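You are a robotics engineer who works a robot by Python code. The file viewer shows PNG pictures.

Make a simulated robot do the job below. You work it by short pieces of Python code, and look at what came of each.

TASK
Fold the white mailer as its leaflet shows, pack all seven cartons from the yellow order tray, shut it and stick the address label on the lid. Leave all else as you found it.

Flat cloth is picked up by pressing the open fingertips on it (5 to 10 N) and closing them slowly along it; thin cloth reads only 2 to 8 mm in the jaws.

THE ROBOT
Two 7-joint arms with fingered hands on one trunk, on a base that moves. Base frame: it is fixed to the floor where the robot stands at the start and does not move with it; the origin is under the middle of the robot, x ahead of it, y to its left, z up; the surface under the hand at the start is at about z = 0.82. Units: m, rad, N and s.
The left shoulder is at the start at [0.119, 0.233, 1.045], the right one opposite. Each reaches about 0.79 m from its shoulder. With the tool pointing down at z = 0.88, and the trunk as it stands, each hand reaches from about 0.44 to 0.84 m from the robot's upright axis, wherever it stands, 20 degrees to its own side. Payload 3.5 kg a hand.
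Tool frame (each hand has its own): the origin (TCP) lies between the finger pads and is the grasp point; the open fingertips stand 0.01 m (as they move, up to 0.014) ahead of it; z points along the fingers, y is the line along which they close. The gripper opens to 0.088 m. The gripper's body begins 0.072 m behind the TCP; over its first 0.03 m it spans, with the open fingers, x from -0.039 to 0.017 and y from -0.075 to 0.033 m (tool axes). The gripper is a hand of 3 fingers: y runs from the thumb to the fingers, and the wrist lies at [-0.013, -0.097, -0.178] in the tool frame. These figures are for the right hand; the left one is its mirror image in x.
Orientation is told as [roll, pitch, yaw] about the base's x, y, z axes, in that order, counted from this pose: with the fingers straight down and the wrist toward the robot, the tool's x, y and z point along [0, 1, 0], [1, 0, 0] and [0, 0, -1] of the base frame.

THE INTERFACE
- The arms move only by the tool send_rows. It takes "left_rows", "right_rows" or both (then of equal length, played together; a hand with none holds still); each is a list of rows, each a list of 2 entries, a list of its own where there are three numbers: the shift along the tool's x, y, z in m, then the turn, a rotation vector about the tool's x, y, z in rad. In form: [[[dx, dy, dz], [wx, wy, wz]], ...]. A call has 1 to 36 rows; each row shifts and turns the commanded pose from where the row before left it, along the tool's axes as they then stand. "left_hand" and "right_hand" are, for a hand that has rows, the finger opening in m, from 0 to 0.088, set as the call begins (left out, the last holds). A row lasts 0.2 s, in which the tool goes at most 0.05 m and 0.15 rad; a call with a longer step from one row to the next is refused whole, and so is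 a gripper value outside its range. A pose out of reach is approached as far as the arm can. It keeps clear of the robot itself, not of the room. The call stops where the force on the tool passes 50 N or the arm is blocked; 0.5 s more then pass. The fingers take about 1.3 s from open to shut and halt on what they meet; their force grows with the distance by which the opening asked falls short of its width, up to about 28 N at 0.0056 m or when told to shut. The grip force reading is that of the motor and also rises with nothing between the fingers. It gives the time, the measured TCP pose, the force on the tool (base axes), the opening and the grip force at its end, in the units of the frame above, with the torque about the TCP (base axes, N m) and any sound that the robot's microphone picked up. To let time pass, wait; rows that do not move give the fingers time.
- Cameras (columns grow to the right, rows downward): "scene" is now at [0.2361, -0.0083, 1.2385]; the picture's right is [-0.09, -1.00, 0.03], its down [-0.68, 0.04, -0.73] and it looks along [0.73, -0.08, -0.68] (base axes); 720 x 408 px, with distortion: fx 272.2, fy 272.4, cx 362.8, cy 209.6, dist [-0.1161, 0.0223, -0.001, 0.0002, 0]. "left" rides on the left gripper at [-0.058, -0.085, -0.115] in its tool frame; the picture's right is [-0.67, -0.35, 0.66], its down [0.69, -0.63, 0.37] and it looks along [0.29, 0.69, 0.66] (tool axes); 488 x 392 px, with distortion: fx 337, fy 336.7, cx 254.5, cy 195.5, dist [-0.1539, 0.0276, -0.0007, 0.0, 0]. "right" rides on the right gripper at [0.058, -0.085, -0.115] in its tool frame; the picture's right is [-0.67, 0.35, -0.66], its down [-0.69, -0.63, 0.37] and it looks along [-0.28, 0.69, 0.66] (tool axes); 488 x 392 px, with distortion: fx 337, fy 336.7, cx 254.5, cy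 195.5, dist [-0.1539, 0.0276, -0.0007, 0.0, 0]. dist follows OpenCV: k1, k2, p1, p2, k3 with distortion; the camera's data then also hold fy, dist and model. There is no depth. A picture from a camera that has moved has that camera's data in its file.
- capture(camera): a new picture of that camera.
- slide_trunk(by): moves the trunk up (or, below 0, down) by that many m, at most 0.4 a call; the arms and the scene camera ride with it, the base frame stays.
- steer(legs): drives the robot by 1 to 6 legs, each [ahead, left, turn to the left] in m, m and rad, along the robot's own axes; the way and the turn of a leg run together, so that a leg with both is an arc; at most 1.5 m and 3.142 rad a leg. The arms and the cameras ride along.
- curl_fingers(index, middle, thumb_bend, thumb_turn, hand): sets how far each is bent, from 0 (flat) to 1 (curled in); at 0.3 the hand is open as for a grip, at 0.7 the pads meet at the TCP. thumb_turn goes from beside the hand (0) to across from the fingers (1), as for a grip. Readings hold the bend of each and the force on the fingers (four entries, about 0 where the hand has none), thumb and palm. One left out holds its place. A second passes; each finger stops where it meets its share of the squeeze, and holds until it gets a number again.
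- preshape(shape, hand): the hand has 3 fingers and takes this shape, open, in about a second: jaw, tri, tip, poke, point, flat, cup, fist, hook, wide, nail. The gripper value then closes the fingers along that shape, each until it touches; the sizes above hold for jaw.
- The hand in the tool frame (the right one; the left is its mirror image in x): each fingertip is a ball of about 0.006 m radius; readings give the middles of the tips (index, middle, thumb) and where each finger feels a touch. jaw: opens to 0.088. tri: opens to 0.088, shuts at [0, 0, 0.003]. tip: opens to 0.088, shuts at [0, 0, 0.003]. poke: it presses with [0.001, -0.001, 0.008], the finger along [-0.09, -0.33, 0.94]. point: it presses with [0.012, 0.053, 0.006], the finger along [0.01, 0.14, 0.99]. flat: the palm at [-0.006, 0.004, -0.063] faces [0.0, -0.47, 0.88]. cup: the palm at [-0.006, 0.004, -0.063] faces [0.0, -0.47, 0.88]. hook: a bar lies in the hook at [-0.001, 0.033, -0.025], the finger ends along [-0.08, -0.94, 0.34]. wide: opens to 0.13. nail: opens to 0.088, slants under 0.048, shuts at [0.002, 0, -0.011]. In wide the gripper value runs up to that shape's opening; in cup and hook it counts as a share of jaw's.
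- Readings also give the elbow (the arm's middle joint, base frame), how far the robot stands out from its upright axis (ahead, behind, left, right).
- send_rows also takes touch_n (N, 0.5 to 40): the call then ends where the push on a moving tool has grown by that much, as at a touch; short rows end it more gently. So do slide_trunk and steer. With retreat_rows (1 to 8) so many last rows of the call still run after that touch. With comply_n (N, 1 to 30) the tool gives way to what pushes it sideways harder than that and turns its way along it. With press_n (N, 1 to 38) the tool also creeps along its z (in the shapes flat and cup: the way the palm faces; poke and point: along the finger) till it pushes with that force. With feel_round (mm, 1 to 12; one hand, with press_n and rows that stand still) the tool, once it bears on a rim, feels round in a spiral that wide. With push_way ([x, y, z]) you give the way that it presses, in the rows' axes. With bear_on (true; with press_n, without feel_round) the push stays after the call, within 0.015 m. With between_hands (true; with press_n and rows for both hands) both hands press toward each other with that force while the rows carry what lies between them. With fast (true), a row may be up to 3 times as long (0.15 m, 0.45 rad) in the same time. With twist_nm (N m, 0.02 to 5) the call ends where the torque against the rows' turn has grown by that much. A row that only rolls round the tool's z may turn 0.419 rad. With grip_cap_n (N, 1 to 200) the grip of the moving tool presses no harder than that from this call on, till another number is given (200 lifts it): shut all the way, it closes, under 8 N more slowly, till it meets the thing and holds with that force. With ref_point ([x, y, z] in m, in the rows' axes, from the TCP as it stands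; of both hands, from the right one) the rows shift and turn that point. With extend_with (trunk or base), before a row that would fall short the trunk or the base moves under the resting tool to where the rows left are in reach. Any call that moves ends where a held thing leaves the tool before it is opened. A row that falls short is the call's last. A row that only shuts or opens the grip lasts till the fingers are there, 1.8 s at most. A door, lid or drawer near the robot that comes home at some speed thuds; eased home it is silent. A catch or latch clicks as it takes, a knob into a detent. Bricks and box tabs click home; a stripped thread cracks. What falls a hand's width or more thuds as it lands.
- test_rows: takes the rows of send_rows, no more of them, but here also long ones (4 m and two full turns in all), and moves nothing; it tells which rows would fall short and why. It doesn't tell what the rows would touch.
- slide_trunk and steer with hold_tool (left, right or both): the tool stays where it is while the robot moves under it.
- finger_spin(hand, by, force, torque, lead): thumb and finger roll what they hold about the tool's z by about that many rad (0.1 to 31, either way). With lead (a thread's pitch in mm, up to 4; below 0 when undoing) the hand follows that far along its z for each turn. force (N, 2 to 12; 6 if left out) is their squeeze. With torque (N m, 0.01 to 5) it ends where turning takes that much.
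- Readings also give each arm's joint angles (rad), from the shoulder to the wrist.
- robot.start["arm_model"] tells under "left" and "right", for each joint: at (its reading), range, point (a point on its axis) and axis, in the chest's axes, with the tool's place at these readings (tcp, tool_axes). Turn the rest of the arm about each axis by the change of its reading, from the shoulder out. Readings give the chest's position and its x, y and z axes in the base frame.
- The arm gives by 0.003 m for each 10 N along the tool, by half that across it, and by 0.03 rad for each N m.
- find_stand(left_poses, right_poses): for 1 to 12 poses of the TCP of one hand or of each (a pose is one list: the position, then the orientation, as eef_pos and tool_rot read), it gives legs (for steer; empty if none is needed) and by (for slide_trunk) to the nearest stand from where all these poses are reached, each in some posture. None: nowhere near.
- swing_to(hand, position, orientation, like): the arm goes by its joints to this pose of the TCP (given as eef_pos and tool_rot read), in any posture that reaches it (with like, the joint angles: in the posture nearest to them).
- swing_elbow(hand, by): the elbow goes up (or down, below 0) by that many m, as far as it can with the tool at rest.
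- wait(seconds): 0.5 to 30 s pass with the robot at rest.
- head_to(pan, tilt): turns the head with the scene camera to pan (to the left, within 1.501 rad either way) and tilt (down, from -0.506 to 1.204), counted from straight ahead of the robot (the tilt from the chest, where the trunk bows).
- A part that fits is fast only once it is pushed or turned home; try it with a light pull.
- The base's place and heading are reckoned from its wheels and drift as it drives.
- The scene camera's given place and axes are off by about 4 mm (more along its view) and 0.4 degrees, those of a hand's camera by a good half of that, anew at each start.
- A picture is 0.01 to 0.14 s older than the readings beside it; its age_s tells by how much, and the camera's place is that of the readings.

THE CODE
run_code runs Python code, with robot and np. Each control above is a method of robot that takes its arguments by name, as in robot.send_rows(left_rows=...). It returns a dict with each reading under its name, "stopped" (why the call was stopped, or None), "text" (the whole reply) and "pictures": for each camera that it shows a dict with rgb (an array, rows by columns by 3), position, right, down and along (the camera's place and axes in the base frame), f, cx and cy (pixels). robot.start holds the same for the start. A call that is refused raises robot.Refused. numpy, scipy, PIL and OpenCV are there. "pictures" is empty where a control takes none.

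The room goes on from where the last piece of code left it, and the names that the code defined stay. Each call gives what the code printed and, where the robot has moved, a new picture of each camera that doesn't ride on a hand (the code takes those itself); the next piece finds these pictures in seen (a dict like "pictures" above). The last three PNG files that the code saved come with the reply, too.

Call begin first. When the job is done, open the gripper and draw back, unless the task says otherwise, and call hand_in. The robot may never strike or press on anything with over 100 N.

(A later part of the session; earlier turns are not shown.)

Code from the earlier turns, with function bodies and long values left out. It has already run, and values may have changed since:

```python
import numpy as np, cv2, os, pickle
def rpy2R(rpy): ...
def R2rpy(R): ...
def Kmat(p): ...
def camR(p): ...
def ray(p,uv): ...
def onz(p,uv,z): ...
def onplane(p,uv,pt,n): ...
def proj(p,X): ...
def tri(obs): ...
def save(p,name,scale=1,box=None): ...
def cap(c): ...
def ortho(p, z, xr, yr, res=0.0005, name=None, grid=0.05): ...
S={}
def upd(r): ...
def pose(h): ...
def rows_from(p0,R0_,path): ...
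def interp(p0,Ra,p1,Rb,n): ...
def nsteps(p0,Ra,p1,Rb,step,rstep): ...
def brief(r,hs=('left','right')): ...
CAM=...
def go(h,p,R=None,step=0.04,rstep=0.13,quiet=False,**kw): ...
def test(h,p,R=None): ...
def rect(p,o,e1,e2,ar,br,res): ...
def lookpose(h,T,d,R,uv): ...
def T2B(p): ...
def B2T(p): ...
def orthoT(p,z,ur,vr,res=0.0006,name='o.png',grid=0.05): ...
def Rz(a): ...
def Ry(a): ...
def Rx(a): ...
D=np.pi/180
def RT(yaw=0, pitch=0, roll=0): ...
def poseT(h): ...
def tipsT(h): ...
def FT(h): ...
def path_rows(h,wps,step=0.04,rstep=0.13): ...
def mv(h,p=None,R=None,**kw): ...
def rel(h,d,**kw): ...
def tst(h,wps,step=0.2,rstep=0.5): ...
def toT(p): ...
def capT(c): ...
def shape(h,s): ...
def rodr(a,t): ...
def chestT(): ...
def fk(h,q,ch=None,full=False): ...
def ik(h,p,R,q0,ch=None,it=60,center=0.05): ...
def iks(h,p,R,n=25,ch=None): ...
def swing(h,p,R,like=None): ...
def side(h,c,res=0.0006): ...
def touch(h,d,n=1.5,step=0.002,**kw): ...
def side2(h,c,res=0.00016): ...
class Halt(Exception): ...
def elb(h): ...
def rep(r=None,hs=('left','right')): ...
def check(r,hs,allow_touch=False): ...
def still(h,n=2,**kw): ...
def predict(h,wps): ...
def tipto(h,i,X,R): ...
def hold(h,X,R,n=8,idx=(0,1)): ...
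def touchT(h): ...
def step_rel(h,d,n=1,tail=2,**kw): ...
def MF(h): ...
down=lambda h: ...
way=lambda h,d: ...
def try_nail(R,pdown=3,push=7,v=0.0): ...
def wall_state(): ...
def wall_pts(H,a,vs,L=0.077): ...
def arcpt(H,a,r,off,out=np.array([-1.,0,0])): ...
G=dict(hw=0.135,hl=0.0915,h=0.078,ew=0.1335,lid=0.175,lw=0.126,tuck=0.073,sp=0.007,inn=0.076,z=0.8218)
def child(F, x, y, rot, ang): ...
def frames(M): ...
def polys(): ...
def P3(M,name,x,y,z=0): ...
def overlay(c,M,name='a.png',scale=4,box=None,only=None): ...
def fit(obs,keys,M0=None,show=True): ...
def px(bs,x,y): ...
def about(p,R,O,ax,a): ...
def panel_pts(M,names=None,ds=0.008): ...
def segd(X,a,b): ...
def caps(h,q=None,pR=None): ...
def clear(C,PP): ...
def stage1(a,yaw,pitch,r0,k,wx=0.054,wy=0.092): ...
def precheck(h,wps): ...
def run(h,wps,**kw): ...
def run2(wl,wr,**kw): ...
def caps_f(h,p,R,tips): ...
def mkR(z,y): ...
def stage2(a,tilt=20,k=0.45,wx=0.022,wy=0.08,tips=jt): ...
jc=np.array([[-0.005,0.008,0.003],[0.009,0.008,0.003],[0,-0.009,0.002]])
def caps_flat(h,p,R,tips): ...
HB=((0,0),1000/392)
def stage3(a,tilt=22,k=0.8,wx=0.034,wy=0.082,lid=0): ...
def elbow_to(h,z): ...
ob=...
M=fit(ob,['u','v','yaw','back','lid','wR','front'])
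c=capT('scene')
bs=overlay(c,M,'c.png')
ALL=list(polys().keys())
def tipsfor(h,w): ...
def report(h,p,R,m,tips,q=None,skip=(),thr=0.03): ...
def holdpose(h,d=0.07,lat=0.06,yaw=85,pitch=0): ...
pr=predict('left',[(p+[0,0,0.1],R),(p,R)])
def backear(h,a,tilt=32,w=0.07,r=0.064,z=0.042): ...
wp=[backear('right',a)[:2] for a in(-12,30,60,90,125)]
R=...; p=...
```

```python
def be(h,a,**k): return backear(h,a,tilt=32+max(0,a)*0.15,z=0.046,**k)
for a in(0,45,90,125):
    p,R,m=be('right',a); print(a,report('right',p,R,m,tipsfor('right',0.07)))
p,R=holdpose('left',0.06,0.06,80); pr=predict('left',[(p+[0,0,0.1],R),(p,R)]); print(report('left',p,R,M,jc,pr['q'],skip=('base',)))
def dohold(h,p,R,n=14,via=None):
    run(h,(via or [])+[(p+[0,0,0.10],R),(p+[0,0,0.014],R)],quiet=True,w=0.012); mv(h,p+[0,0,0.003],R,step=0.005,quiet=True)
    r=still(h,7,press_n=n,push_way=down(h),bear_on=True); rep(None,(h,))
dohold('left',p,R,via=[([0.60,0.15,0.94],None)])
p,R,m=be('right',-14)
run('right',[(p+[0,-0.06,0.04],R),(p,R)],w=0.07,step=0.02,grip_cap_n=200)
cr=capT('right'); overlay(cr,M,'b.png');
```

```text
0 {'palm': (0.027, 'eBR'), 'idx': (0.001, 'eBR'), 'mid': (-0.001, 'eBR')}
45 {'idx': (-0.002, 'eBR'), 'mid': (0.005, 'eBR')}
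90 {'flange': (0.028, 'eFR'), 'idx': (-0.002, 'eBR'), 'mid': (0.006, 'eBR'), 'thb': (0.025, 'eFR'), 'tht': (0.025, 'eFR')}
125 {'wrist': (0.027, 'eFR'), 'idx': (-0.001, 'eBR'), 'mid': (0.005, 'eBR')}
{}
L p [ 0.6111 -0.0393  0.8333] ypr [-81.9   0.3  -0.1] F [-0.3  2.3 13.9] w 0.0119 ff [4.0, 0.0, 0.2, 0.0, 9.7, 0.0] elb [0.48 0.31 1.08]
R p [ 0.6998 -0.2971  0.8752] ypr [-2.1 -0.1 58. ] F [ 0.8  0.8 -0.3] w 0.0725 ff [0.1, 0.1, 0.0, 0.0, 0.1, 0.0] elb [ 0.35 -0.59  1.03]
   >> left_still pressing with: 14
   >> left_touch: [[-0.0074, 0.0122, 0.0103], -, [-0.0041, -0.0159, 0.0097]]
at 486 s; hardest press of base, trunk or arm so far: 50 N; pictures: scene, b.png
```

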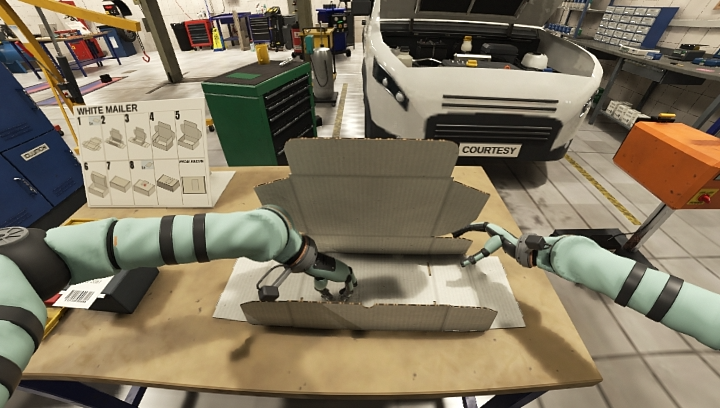

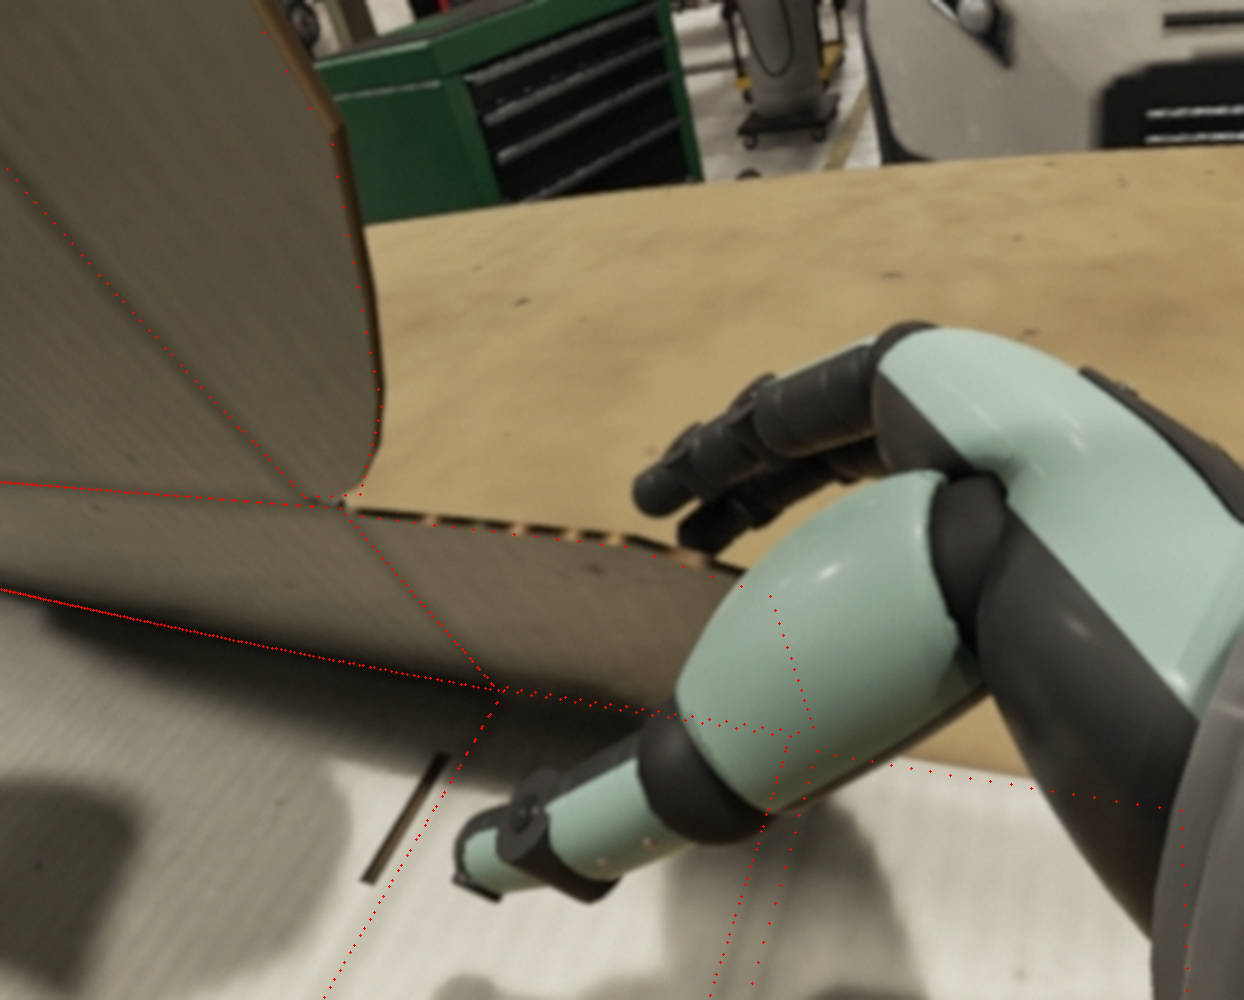

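```python
def sweep(h,f,angs,per=3.5,fmax=6,minc=None):
    for a0,a1 in zip(angs[:-1],angs[1:]):
        n=max(2,int(abs(a1-a0)/per)); run(h,[f(a)[:2] for a in np.linspace(a0,a1,n+1)[1:]],quiet=True)
        ff=S[h+'_finger forces']; print(round(a1),FT(h).round(1),ff,[t for t in touchT(h) if t is not None])
        if max(ff)>fmax or np.linalg.norm(FT(h))>fmax+2: print('halt: force'); return a1
        if minc is not None and a1>=minc and max(ff)<0.25: print('halt: no contact'); return a1
    return None
a=sweep('right',lambda a:be('right',a),[-14,15,35,60,85,105,125],fmax=4.5)
c=capT('scene'); bs=overlay(c,dict(M,eBR=a or 125,back=93),'a.png'); cr=capT('right'); overlay(cr,dict(M,eBR=a or 125,back=93),'b.png');
```

```text
15 [ 1.4  0.1 -0.2] [0.2, 1.4, 0.0, 0.0, 0.0, 0.0] [array([ 0.7099, -0.306 ,  0.8584])]
35 [ 2.  -0.5  0. ] [0.0, 2.5, 0.0, 0.0, 0.1, 0.1] [array([ 0.6887, -0.2971,  0.8607])]
60 [ 5.5 -4.1  3.2] [0.4, 6.7, 0.1, 0.0, 0.0, 0.1] [array([ 0.6687, -0.2675,  0.8687]), array([ 0.6705, -0.2778,  0.8574])]
halt: force
at 492 s; hardest press of base, trunk or arm so far: 50 N; pictures: scene, a.png, b.png
```

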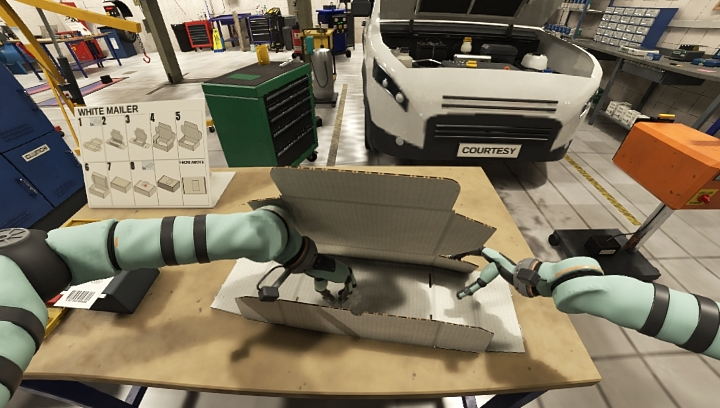

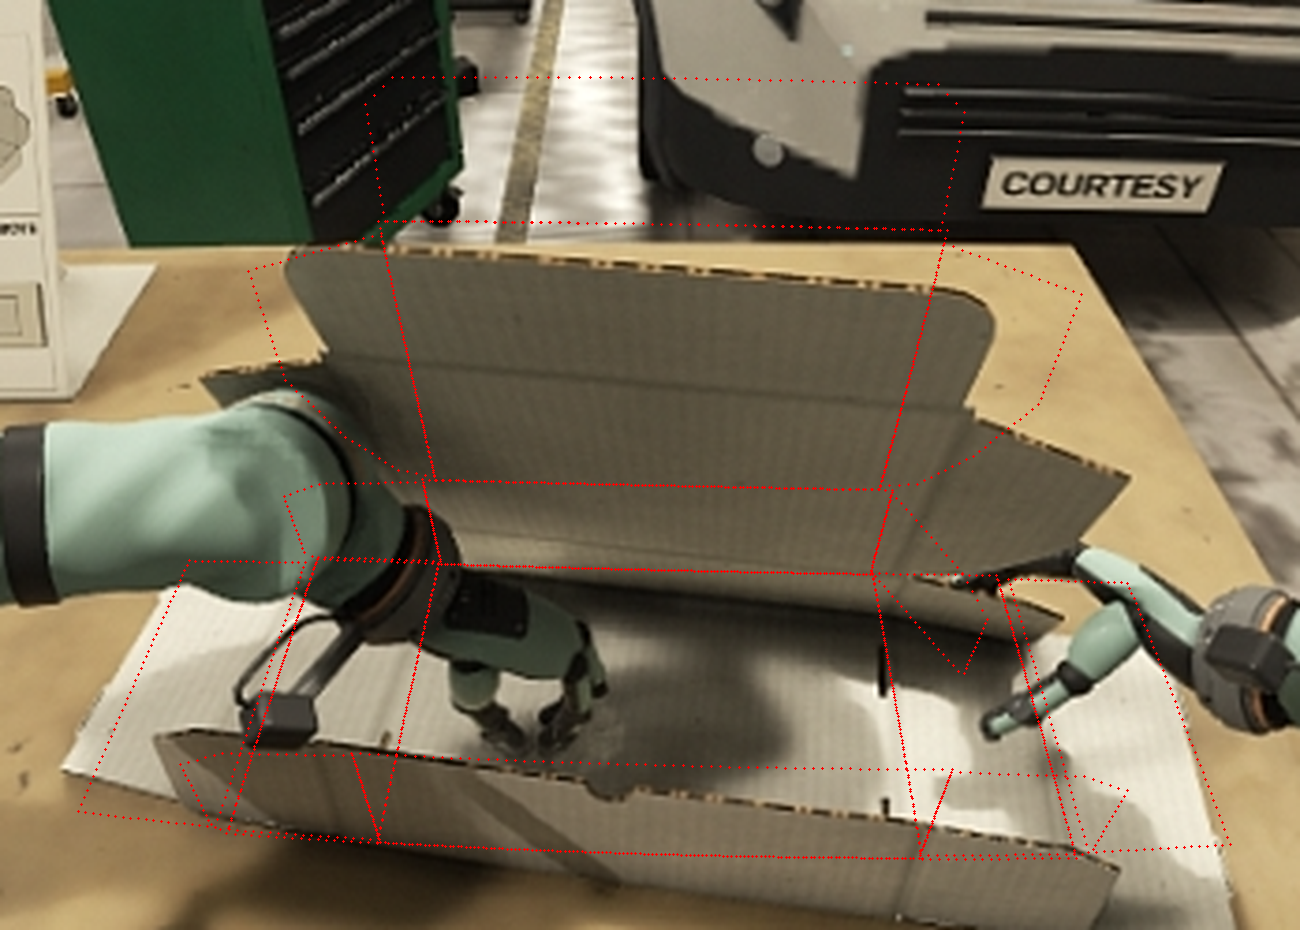

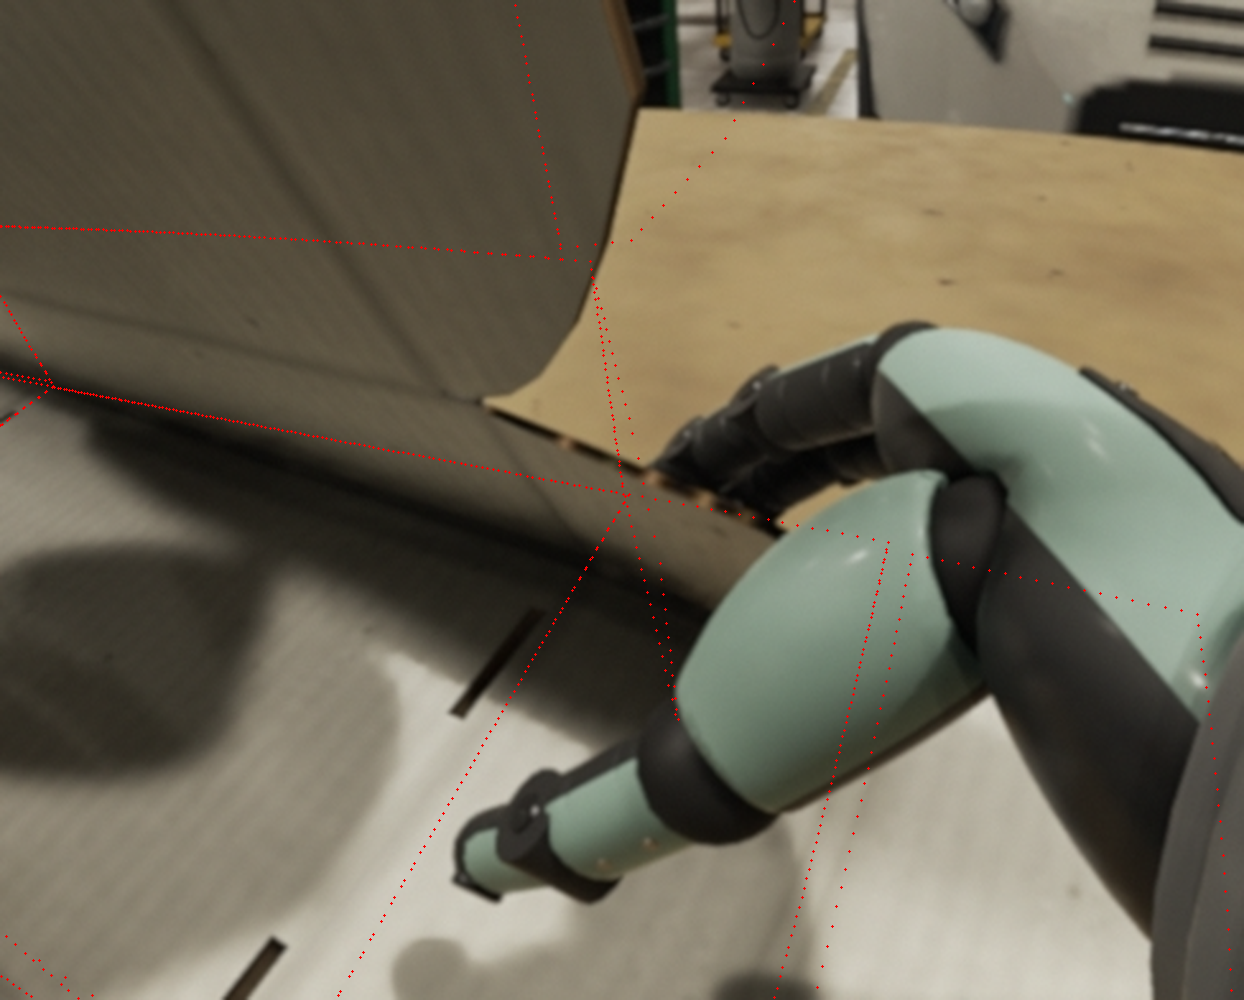

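```python
run('right',[be('right',a)[:2] for a in np.linspace(60,10,10)[1:]],quiet=True); print(S['right_finger forces'])
p,R=poseT('right'); mv('right',p-0.07*R[:,2]+[0,-0.02,0],step=0.015)
rel('left',[0,0,0.02],quiet=True); run('left',[(poseT('left')[0]+[-0.01,0.02,0.07],None),([0.56,0.15,0.98],RT(-60))],quiet=True)
M.update(yaw=-9,u=0.634,v=-0.094)
c=capT('scene'); bs=overlay(c,M,'a.png'); print(bs); cr=capT('right'); overlay(cr,M,'b.png');
```

```text
[0.0, 0.0, 0.0, 0.1, 0.0, 0.0]
R p [ 0.673  -0.3771  0.9087] ypr [-1.6  0.6 56.7] F [-0.9  0.   0.2] w 0.0712 ff [0.1, 0.0, 0.1, 0.0, 0.0, 0.0] elb [ 0.3  -0.62  1.05]
   >> left_still pressing with: 14
   >> left_touch: [[-0.0084, 0.0086, 0.0094], [0.0055, 0.0095, 0.009], [-0.0053, -0.0113, 0.0102]]
STOP: stopped in row 1 (left hand): the held thing left the tool; the commanded pose is now the measured one
L p [ 0.6109 -0.0391  0.8456] ypr [-81.8   0.2  -0. ] F [-0.6  0.7 -1.4] w 0.0116 ff [0.0, 0.1, 0.1, 0.0, 0.0, 0.1] elb [0.48 0.31 1.09]
R p [ 0.6732 -0.3757  0.9069] ypr [-1.6  0.6 56.7] F [ 0.   0.2 -0.1] w 0.0712 ff [0.1, 0.0, 0.0, 0.1, 0.1, 0.0] elb [ 0.3  -0.62  1.05]
Traceback (most recent call last):
  File "code79", line 4, in <module>
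    rel('left',[0,0,0.02],quiet=True); run('left',[(poseT('left')[0]+[-0.01,0.02,0.07],None),([0.56,0.15,0.98],RT(-60))],quiet=True)
    ~~~^^^^^^^^^^^^^^^^^^^^^^^^^^^^^^
  File "code58", line 13, in run
    precheck(h,wps); return _run(h,wps,**kw)
                            ~~~~^^^^^^^^^^^^
Halt: stopped
at 497 s; hardest press of base, trunk or arm so far: 50 N; pictures: scene
```

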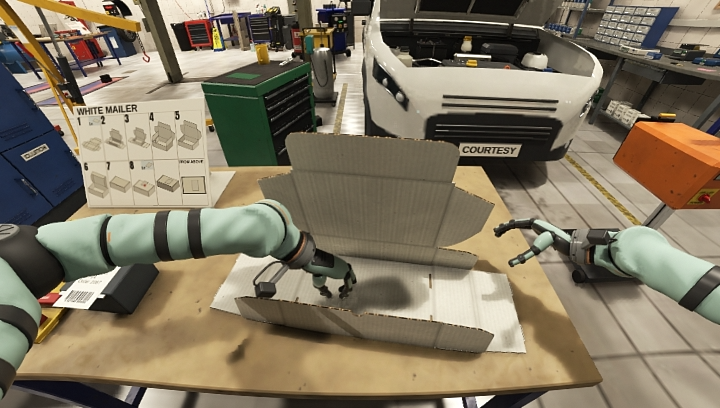

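```python
def unhold(h,dz=0.02):
    p,R=poseT(h); tgt=p+[0,0,dz]
    try: mv(h,tgt,quiet=True,step=0.01)
    except Halt:
        if 'held thing left' not in (S['stopped'] or ''): raise
        mv(h,tgt,quiet=True,step=0.01)
run('left',[(poseT('left')[0]+[-0.01,0.02,0.08],None),([0.56,0.15,0.98],RT(-60))],quiet=True)
M.update(yaw=-9,u=0.634,v=-0.094)
c=capT('scene'); bs=overlay(c,M,'a.png'); print(bs); cr=capT('right'); overlay(cr,M,'b.png');
```

```text
((np.int64(193), np.int64(118), np.int64(541), np.int64(369)), np.float64(3.735632183908046))
at 499 s; hardest press of base, trunk or arm so far: 50 N; pictures: scene, a.png, b.png
```

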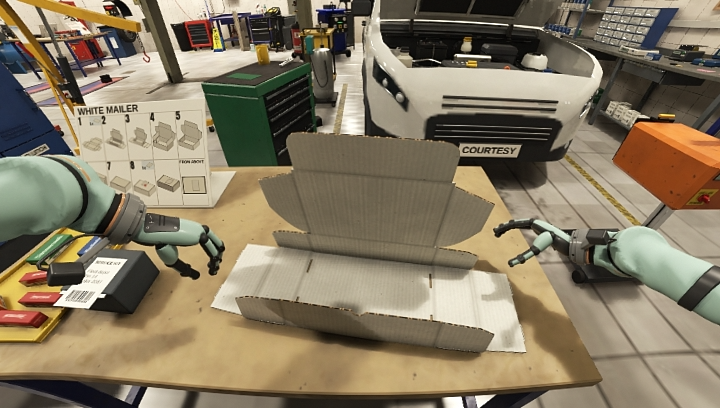

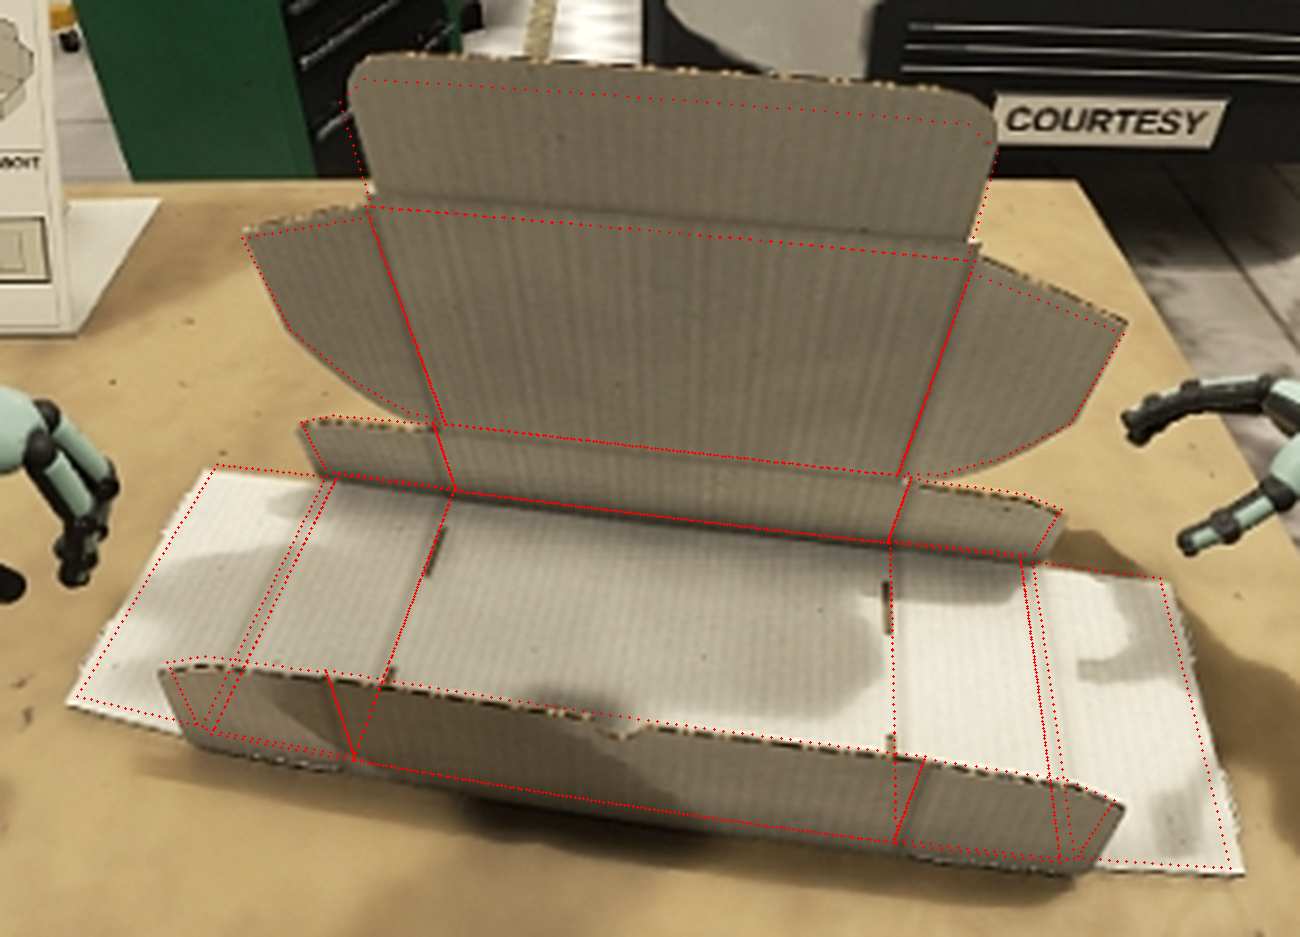

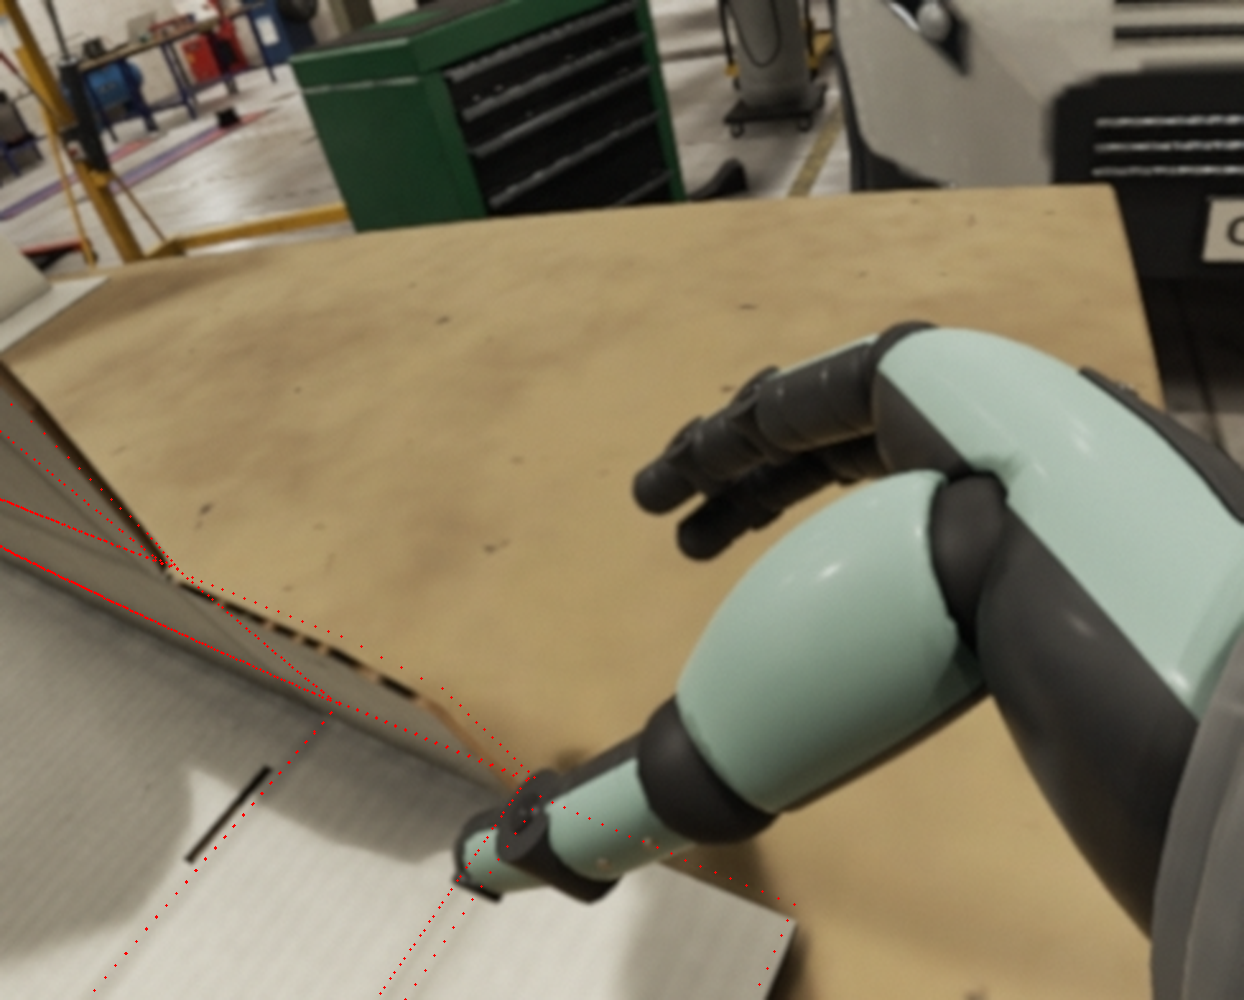

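```python
ob=[(c,'iL',(.076,.0865),px(bs,66,706)),(c,'iL',(.076,-.0865),px(bs,206,470)),(c,'iR',(.076,-.0865),px(bs,1245,875)),(c,'iR',(.076,.0865),px(bs,1169,580)),
 (c,'wL',(.068,-.15),px(bs,241,232)),(c,'wR',(.068,.15),px(bs,1128,324)),(c,'eBL',(.086,-.06),px(bs,297,427)),(c,'eBR',(.086,.06),px(bs,1065,516)),
 (c,'lid',(.179,0),px(bs,665,214)),(c,'eFL',(.086,.06),px(bs,160,672)),(c,'eFR',(.086,-.06),px(bs,1125,805)),(cr,'eBR',(.086,.06),px(HB,435,705)),(cr,'iR',(.076,.0865),px(HB,797,918))]
M=fit(ob,['u','v','yaw','back','lid','wR','front'])
T=P3(M,'eBR',0.07,0.0)
R=RT(85,-18,5)
def lookp(h,T,d,R,uv):
    c_,M_=CAM[h]; v=np.array([(uv[0]-254.5)/337,(uv[1]-195.5)/337,1]); v/=np.linalg.norm(v); return T-d*(R@M_@v)-R@c_
for R,uv,d in[(RT(70,-12,0),(200,120),0.2),(RT(60,0,0),(190,190),0.17),(RT(75,0,0),(210,150),0.19)]:
    p=lookp('right',T,d,R,uv); print(p,p+R@CAM['right'][0],report('right',p,R,M,tipsfor('right',0.02)))
```

```text
{'u': 0.6281, 'v': -0.0953, 'yaw': -8.5201, 'back': 102.2748, 'lid': -2.3018, 'wR': 7.0869, 'front': 94.2308} res 2.3
[ 0.7177 -0.3913  0.825 ] [ 0.6265 -0.472   0.9198] {}
[ 0.7085 -0.3454  0.8372] [ 0.6158 -0.39    0.9522] {'idx': (0.021, 'eBR'), 'tht': (0.019, 'iR')}
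[ 0.714  -0.3697  0.8371] [ 0.636  -0.4368  0.9521] {'idx': (0.029, 'iR')}
at 499 s; hardest press of base, trunk or arm so far: 50 N; pictures: none, as the robot has not moved
```

```python
shape('left','jaw'); upd(robot.curl_fingers(index=0.62,middle=0.62,hand='left')); upd(robot.wait(seconds=1)); tl=np.array(S['left_fingertips']); print(tl)
def prop_pose(h,lat=0.05,dist=0.1035,pitch=-16,t=None):
    s=1 if h=='left' else -1; R=RT(M['yaw'],pitch); X=P3(M,'base',G['hl']-dist,s*lat,0.0075); return X-R@t,R
p,R=prop_pose('left',t=tl[2]); pr=predict('left',[(p+[-0.04,0,0.11],R),(p,R)]); print(pr,report('left',p,R,M,tl,pr['q'],skip=('base',)))
run('left',[(p+[-0.035,0,0.11],R),(p+[-0.008,0,0.04],R),(p+[0,0,0.012],R)],step=0.025,quiet=True); mv('left',p+[0,0,0.002],R,step=0.005,quiet=True)
r=still('left',7,press_n=14,push_way=down('left'),bear_on=True); rep(r,('left',)); print(touchT('left'))
c=capT('scene'); bs=overlay(c,M,'a.png'); overlay(capT('left'),M,'b.png');
```

```text
[[-0.006   0.0244  0.006 ]
 [ 0.0091  0.0169  0.004 ]
 [ 0.     -0.0495  0.0011]]
{'elb': array([0.5 , 0.26, 1.06]), 'zmin': np.float64(1.063), 'margin': 0.15, 'err': np.float64(0.0), 'q': array([ 1.51,  0.78, -1.5 ,  1.99,  0.84, -1.55,  2.13])} {'wrist': (0.016, 'front'), 'flange': (0.026, 'front'), 'cam': (0.013, 'front'), 'camarm': (0.024, 'front'), 'palm': (0.016, 'lid'), 'idx': (0.018, 'lid'), 'mid': (0.017, 'lid')}
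L p [ 0.6714 -0.0515  0.8432] ypr [ -8.4 -15.4  -0.3] F [ 2.  -0.2 13.3] w 0.0592 ff [0.1, 0.0, 0.0, 0.0, 13.8, 0.0] elb [0.51 0.26 1.07]
   >> left_mean force: [1.8, -0.82, 11.76]
   >> left_still pressing with: 14
   >> left_touch: [-, -, [-0.0022, -0.0553, 0.0061]]
   >> right_mean force: [0.28, -0.02, 0.04]
[None, None, array([ 0.6199, -0.0462,  0.8227])]
at 508 s; hardest press of base, trunk or arm so far: 50 N; pictures: scene, a.png, b.png
```

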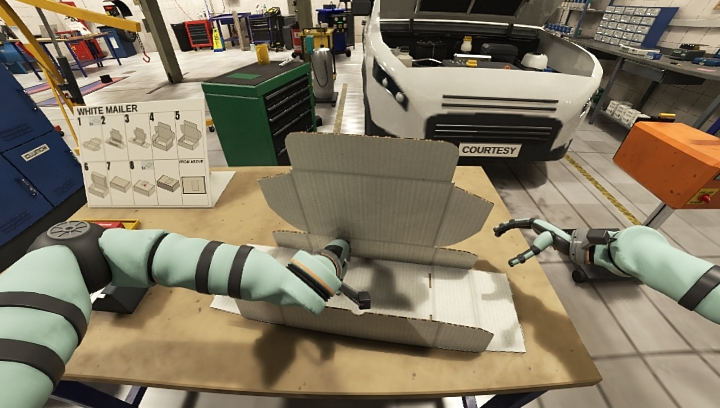

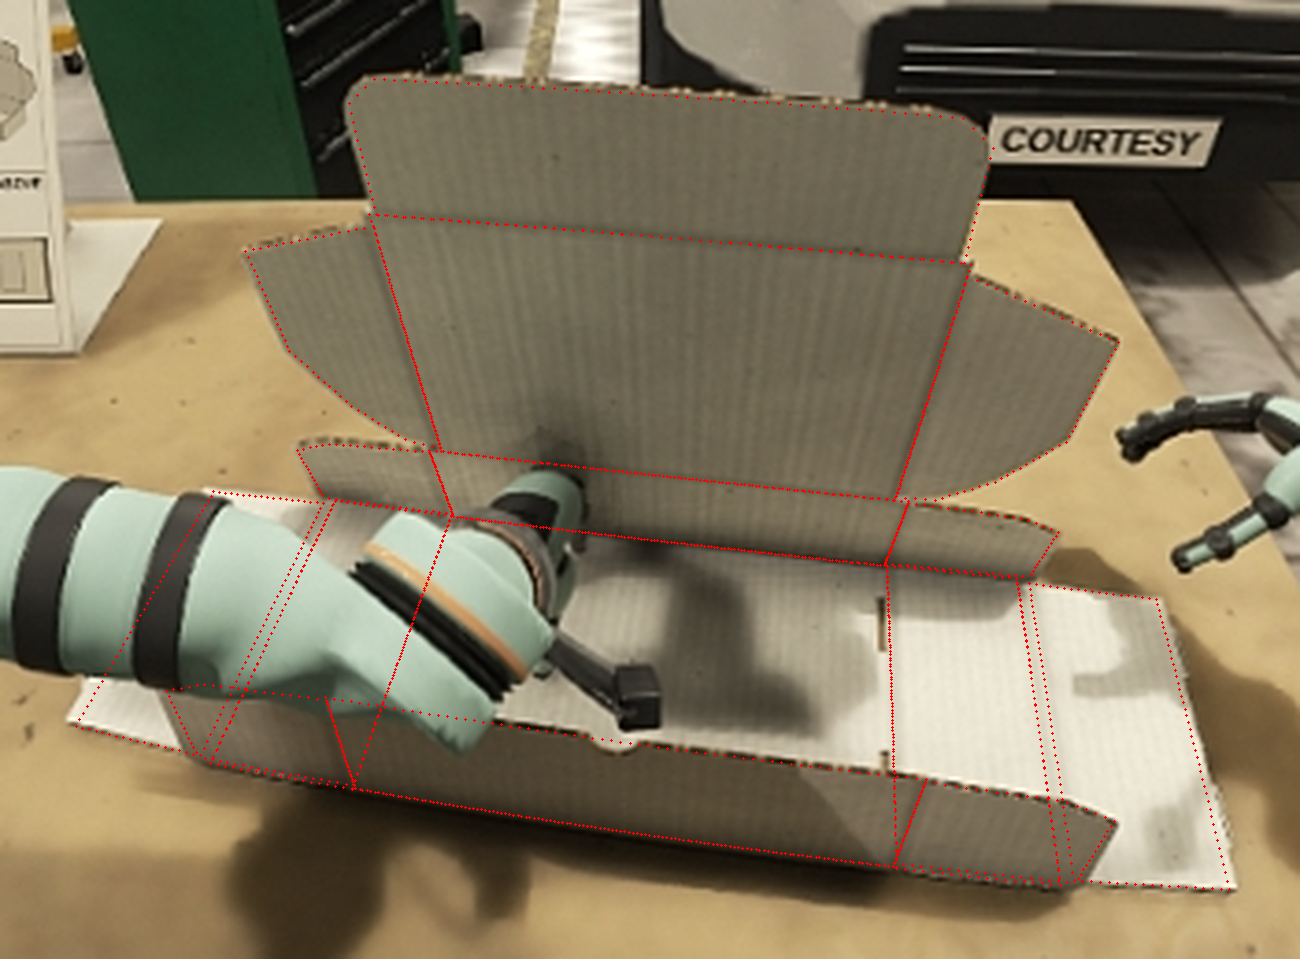

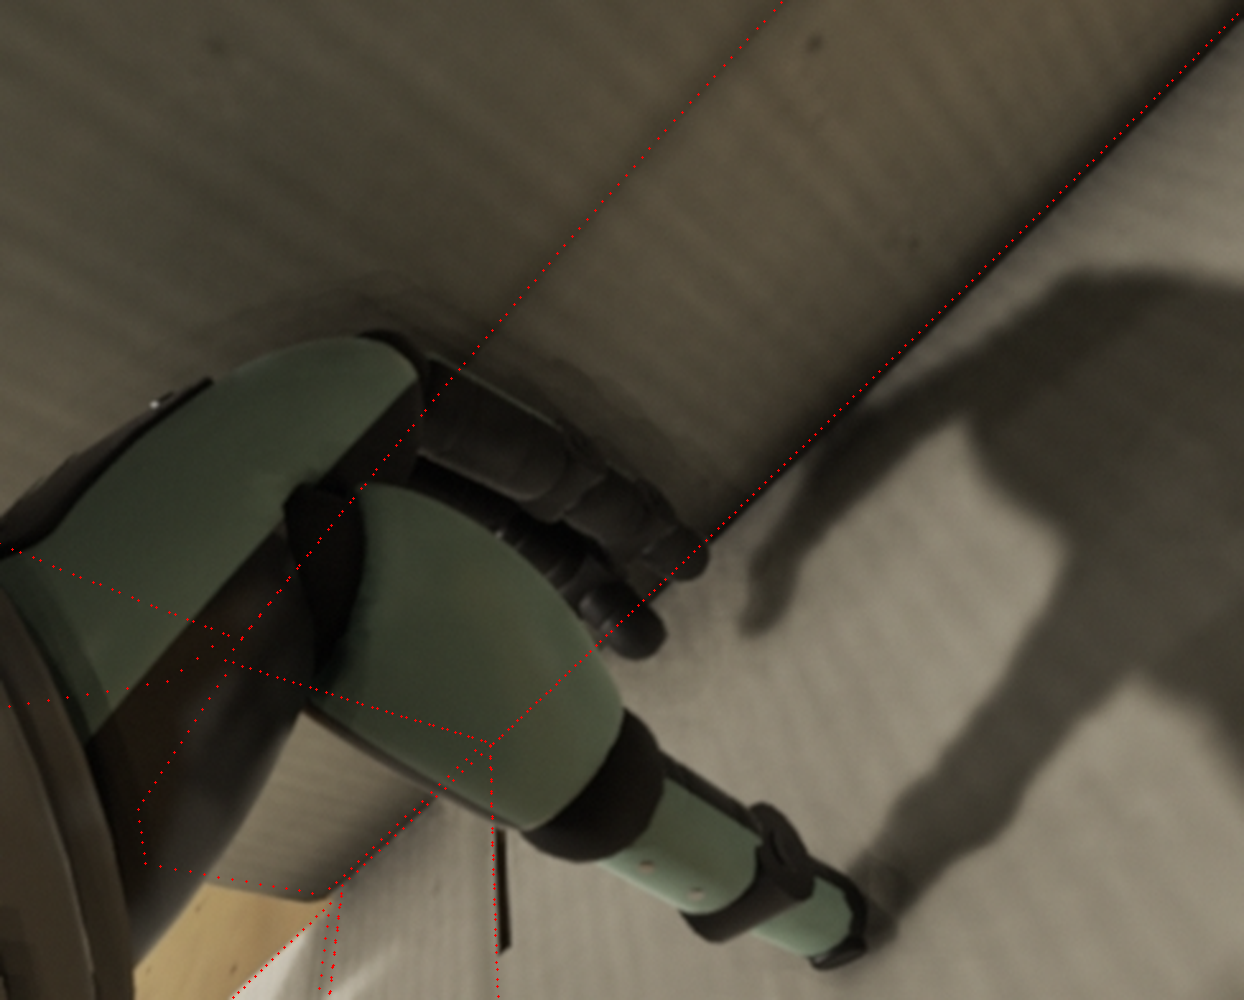

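```python
def lid_angle(c,uvpx,key='back'):
    return fit([(c,'lid',(.179,0),uvpx)],[key],show=False)[key]
for b in(0.42,0.32):
    r=upd(robot.curl_fingers(index=b,middle=b,hand='left')); print(b,S['left_bend'],tipsT('left'),S['left_finger forces'],touchT('left'))
r=still('left',3,press_n=14,push_way=down('left'),bear_on=True); rep(r,('left',))
c=capT('scene'); bs=overlay(c,dict(M,back=90),'a.png'); print(bs)
```

```text
0.42 [0.42, 0.52, 0.34, 0.98] [[ 0.7041 -0.0614  0.8466]
 [ 0.6969 -0.0469  0.8478]
 [ 0.6246 -0.0435  0.829 ]] [0.0, 0.6, 0.1, 0.0, 13.6, 0.1] [None, array([ 0.7147, -0.0491,  0.8833]), array([ 0.6193, -0.0464,  0.8229])]
0.32 [0.35, 0.39, 0.34, 0.98] [[ 0.7129 -0.0616  0.8517]
 [ 0.7105 -0.0485  0.8498]
 [ 0.6237 -0.0427  0.83  ]] [0.1, 1.1, 0.1, 0.1, 13.7, 0.0] [None, array([ 0.7218, -0.0494,  0.8637]), array([ 0.6186, -0.0451,  0.8221])]
L p [ 0.6701 -0.0507  0.8434] ypr [ -8.4 -15.3  -0.3] F [ 1.1 -0.2 15.1] w 0.0783 ff [0.0, 0.7, 0.0, 0.0, 15.6, 0.0] elb [0.51 0.26 1.07]
   >> left_mean force: [0.93, -0.47, 13.6]
   >> left_still pressing with: 14
   >> left_touch: [-, [0.0078, 0.0544, -0.0058], [-0.002, -0.0565, 0.006]]
   >> right_mean force: [0.05, -0.12, -0.17]
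((np.int64(192), np.int64(91), np.int64(543), np.int64(371)), np.float64(3.5714285714285716))
at 511 s; hardest press of base, trunk or arm so far: 50 N; pictures: scene, a.png
```

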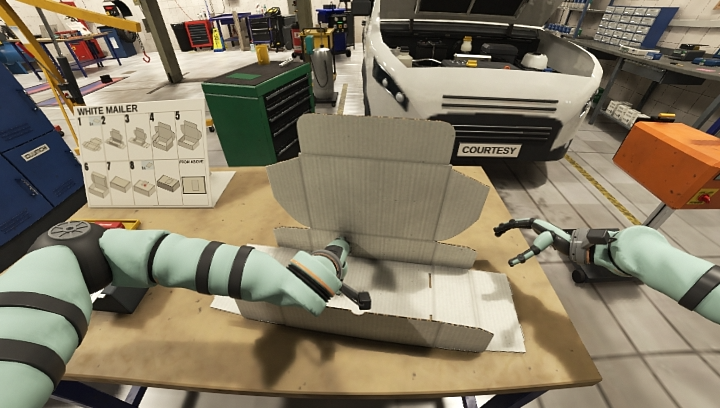

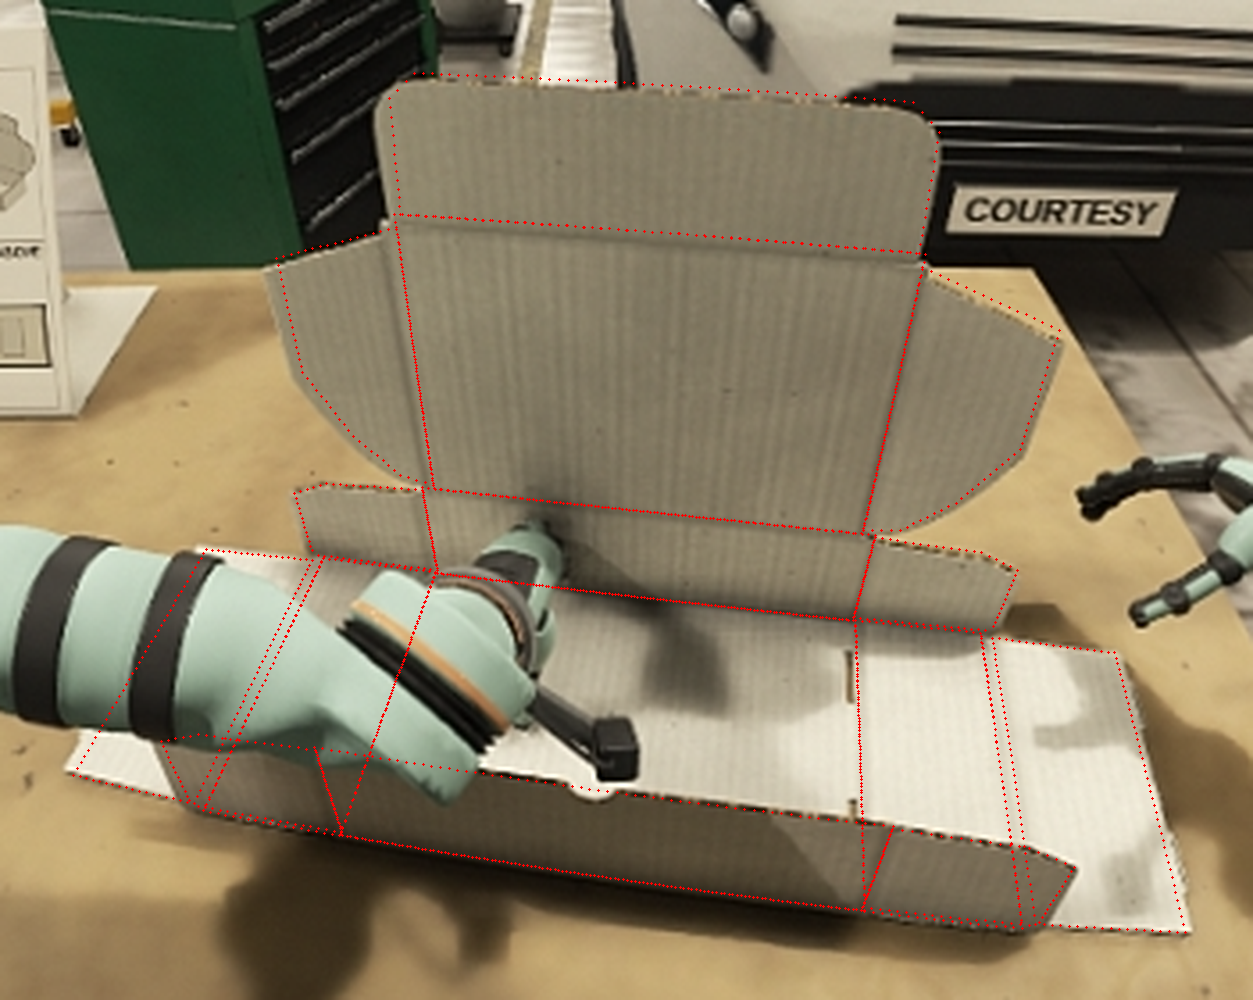

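```python
r=upd(robot.curl_fingers(index=0.27,middle=0.3,hand='left')); upd(robot.wait(seconds=0.5)); print(S['left_bend'],S['left_finger forces'],touchT('left'))
r=still('left',3,press_n=14,push_way=down('left'),bear_on=True)
c=capT('scene'); bs=overlay(c,dict(M,back=86),'a.png'); print(bs)
```

```text
[0.29, 0.3, 0.32, 0.98] [2.0, 0.0, 0.0, 0.0, 14.6, 0.0] [array([ 0.7258, -0.0636,  0.8532]), None, array([ 0.6195, -0.0441,  0.8225])]
((np.int64(192), np.int64(86), np.int64(543), np.int64(371)), np.float64(3.508771929824561))
at 514 s; hardest press of base, trunk or arm so far: 50 N; pictures: scene, a.png
```

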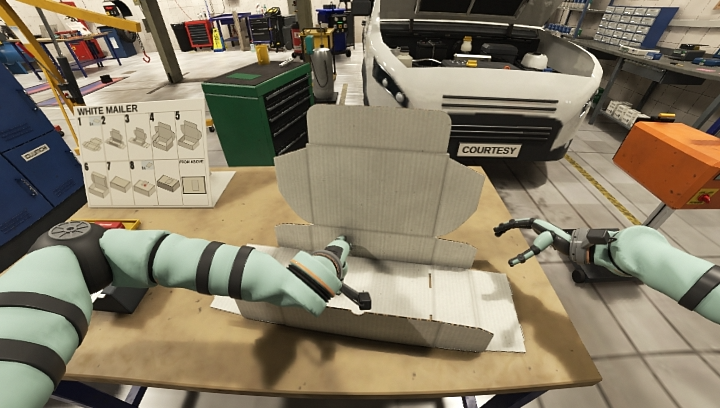

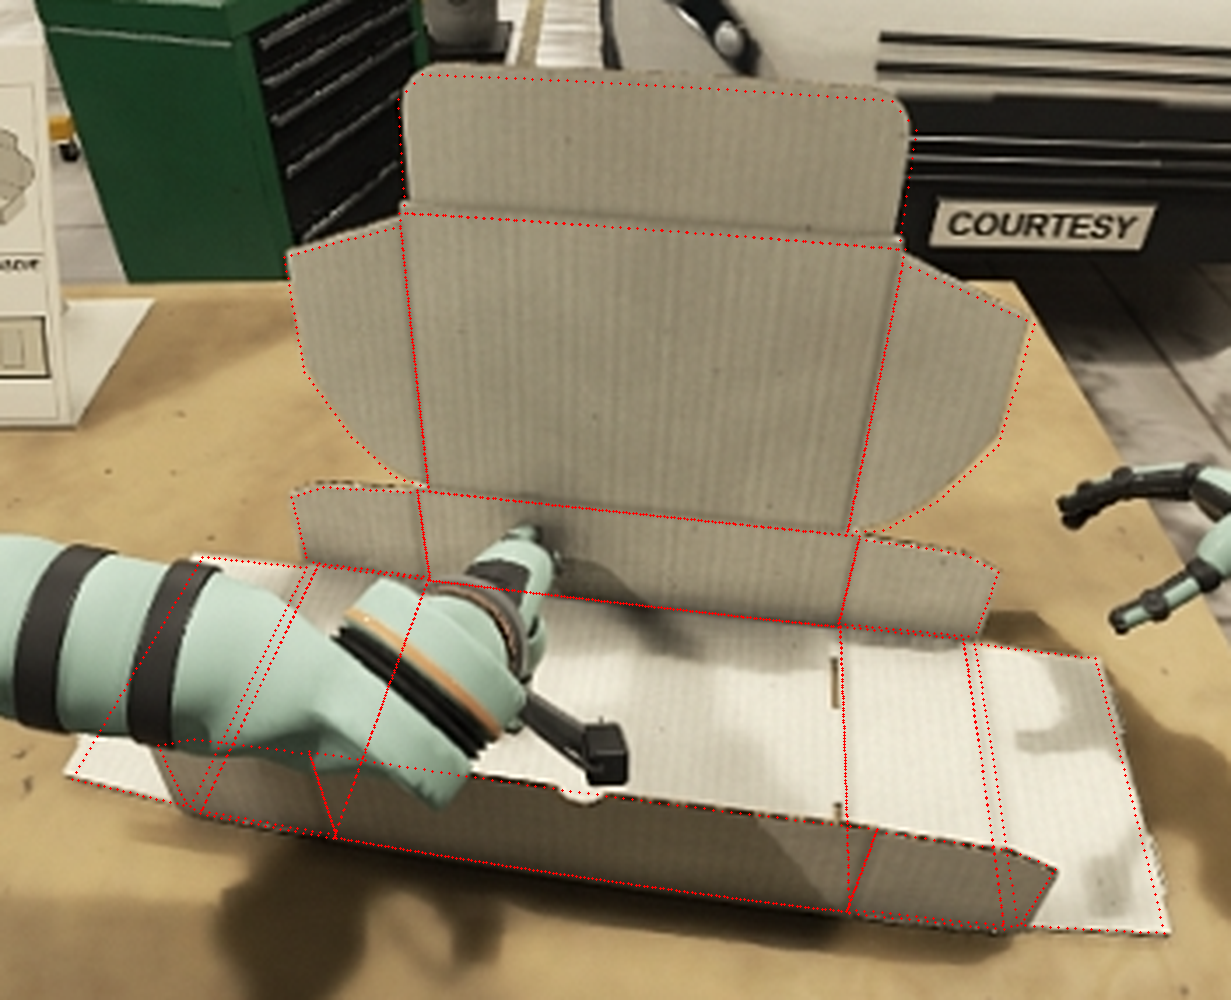

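```python
def backear(h,a,tilt=32,w=0.07,r=0.064,z=0.046,back=87):
    s=1 if h=='left' else -1; n='eBL' if s>0 else 'eBR'
    m=dict(M,back=back); m[n]=a
    X=P3(m,n,r,-s*z,-0.0075); Q=Rz(M['yaw']*D)
    R=Q@mkR([0,-s*np.cos(tilt*D),-np.sin(tilt*D)],[1,0,0])
    return X-R@tipsfor(h,w)[:2].mean(0),R,m
def be(h,a,**k): return backear(h,a,tilt=32+max(0,a)*0.15,**k)
p,R,m=be('right',-16)
run('right',[(p+[0,-0.05,0.03],R),(p,R)],w=0.07,step=0.02,quiet=True)
a=sweep('right',lambda a:be('right',a),[-16,5,15,30,45,65,85,105,124],fmax=3.5)
m=dict(M,eBR=a or 124,back=87)
c=capT('scene'); bs=overlay(c,m,'a.png'); cr=capT('right'); overlay(cr,m,'b.png');
```

```text
5 [ 0.9  0.2 -0.1] [0.5, 0.1, 0.1, 0.0, 0.0, 0.0] [array([ 0.6865, -0.3178,  0.888 ])]
15 [ 1.1 -0.1  0.1] [0.9, 0.0, 0.0, 0.1, 0.0, 0.0] [array([ 0.679 , -0.2976,  0.8753])]
30 [ 1.8 -0.8 -0.1] [1.0, 0.0, 0.1, 0.1, 0.0, 0.0] [array([ 0.6638, -0.2881,  0.8744])]
45 [ 0.2  0.1 -0.2] [1.0, 0.1, 0.0, 0.1, 0.0, 0.0] [array([ 0.6509, -0.2776,  0.8753])]
65 [-0.8 -0.8  0. ] [0.8, 0.0, 0.0, 0.0, 0.1, 0.0] [array([ 0.643 , -0.2576,  0.8758])]
85 [ 0.7 -1.  -0.5] [0.7, 0.1, 0.1, 0.1, 0.1, 0.0] [array([ 0.6419, -0.2352,  0.8747])]
105 [ 0.5 -0.8  0.1] [0.7, 0.0, 0.0, 0.0, 0.0, 0.0] [array([ 0.6448, -0.2125,  0.8726])]
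STOP: stopped in row 5 (left hand): the held thing left the tool; the commanded pose is now the measured one
L p [ 0.6709 -0.0512  0.8425] ypr [ -8.3 -15.3  -0.5] F [ 0.1 -0.7 15.6] w 0.0847 ff [1.4, 0.1, 0.0, 0.0, 15.9, 0.0] elb [0.5  0.26 1.07]
R p [ 0.6059 -0.1999  0.8746] ypr [-8.5  0.2 39.9] F [-0.8  0.4 -0.2] w 0.0705 ff [0.7, 0.0, 0.0, 0.0, 0.0, 0.0] elb [ 0.45 -0.49  1.22]
   >> left_still pressing with: 14
   >> left_touch: [[-0.0045, 0.057, 0.0051], -, [-0.0009, -0.0558, 0.0056]]
   >> right_touch: [[0.0076, 0.0438, 0.0091], -, -]
Traceback (most recent call last):
  File "code85", line 11, in <module>
    a=sweep('right',lambda a:be('right',a),[-16,5,15,30,45,65,85,105,124],fmax=3.5)
  File "code78", line 4, in sweep
    n=max(2,int(abs(a1-a0)/per)); run(h,[f(a)[:2] for a in np.linspace(a0,a1,n+1)[1:]],quiet=True)
                                  ~~~^^^^^^^^^^^^^^^^^^^^^^^^^^^^^^^^^^^^^^^^^^^^^^^^^^^^^^^^^^^^^
  File "code58", line 13, in run
    precheck(h,wps); return _run(h,wps,**kw)
                            ~~~~^^^^^^^^^^^^
Halt: stopped
at 526 s; hardest press of base, trunk or arm so far: 50 N; pictures: scene
```

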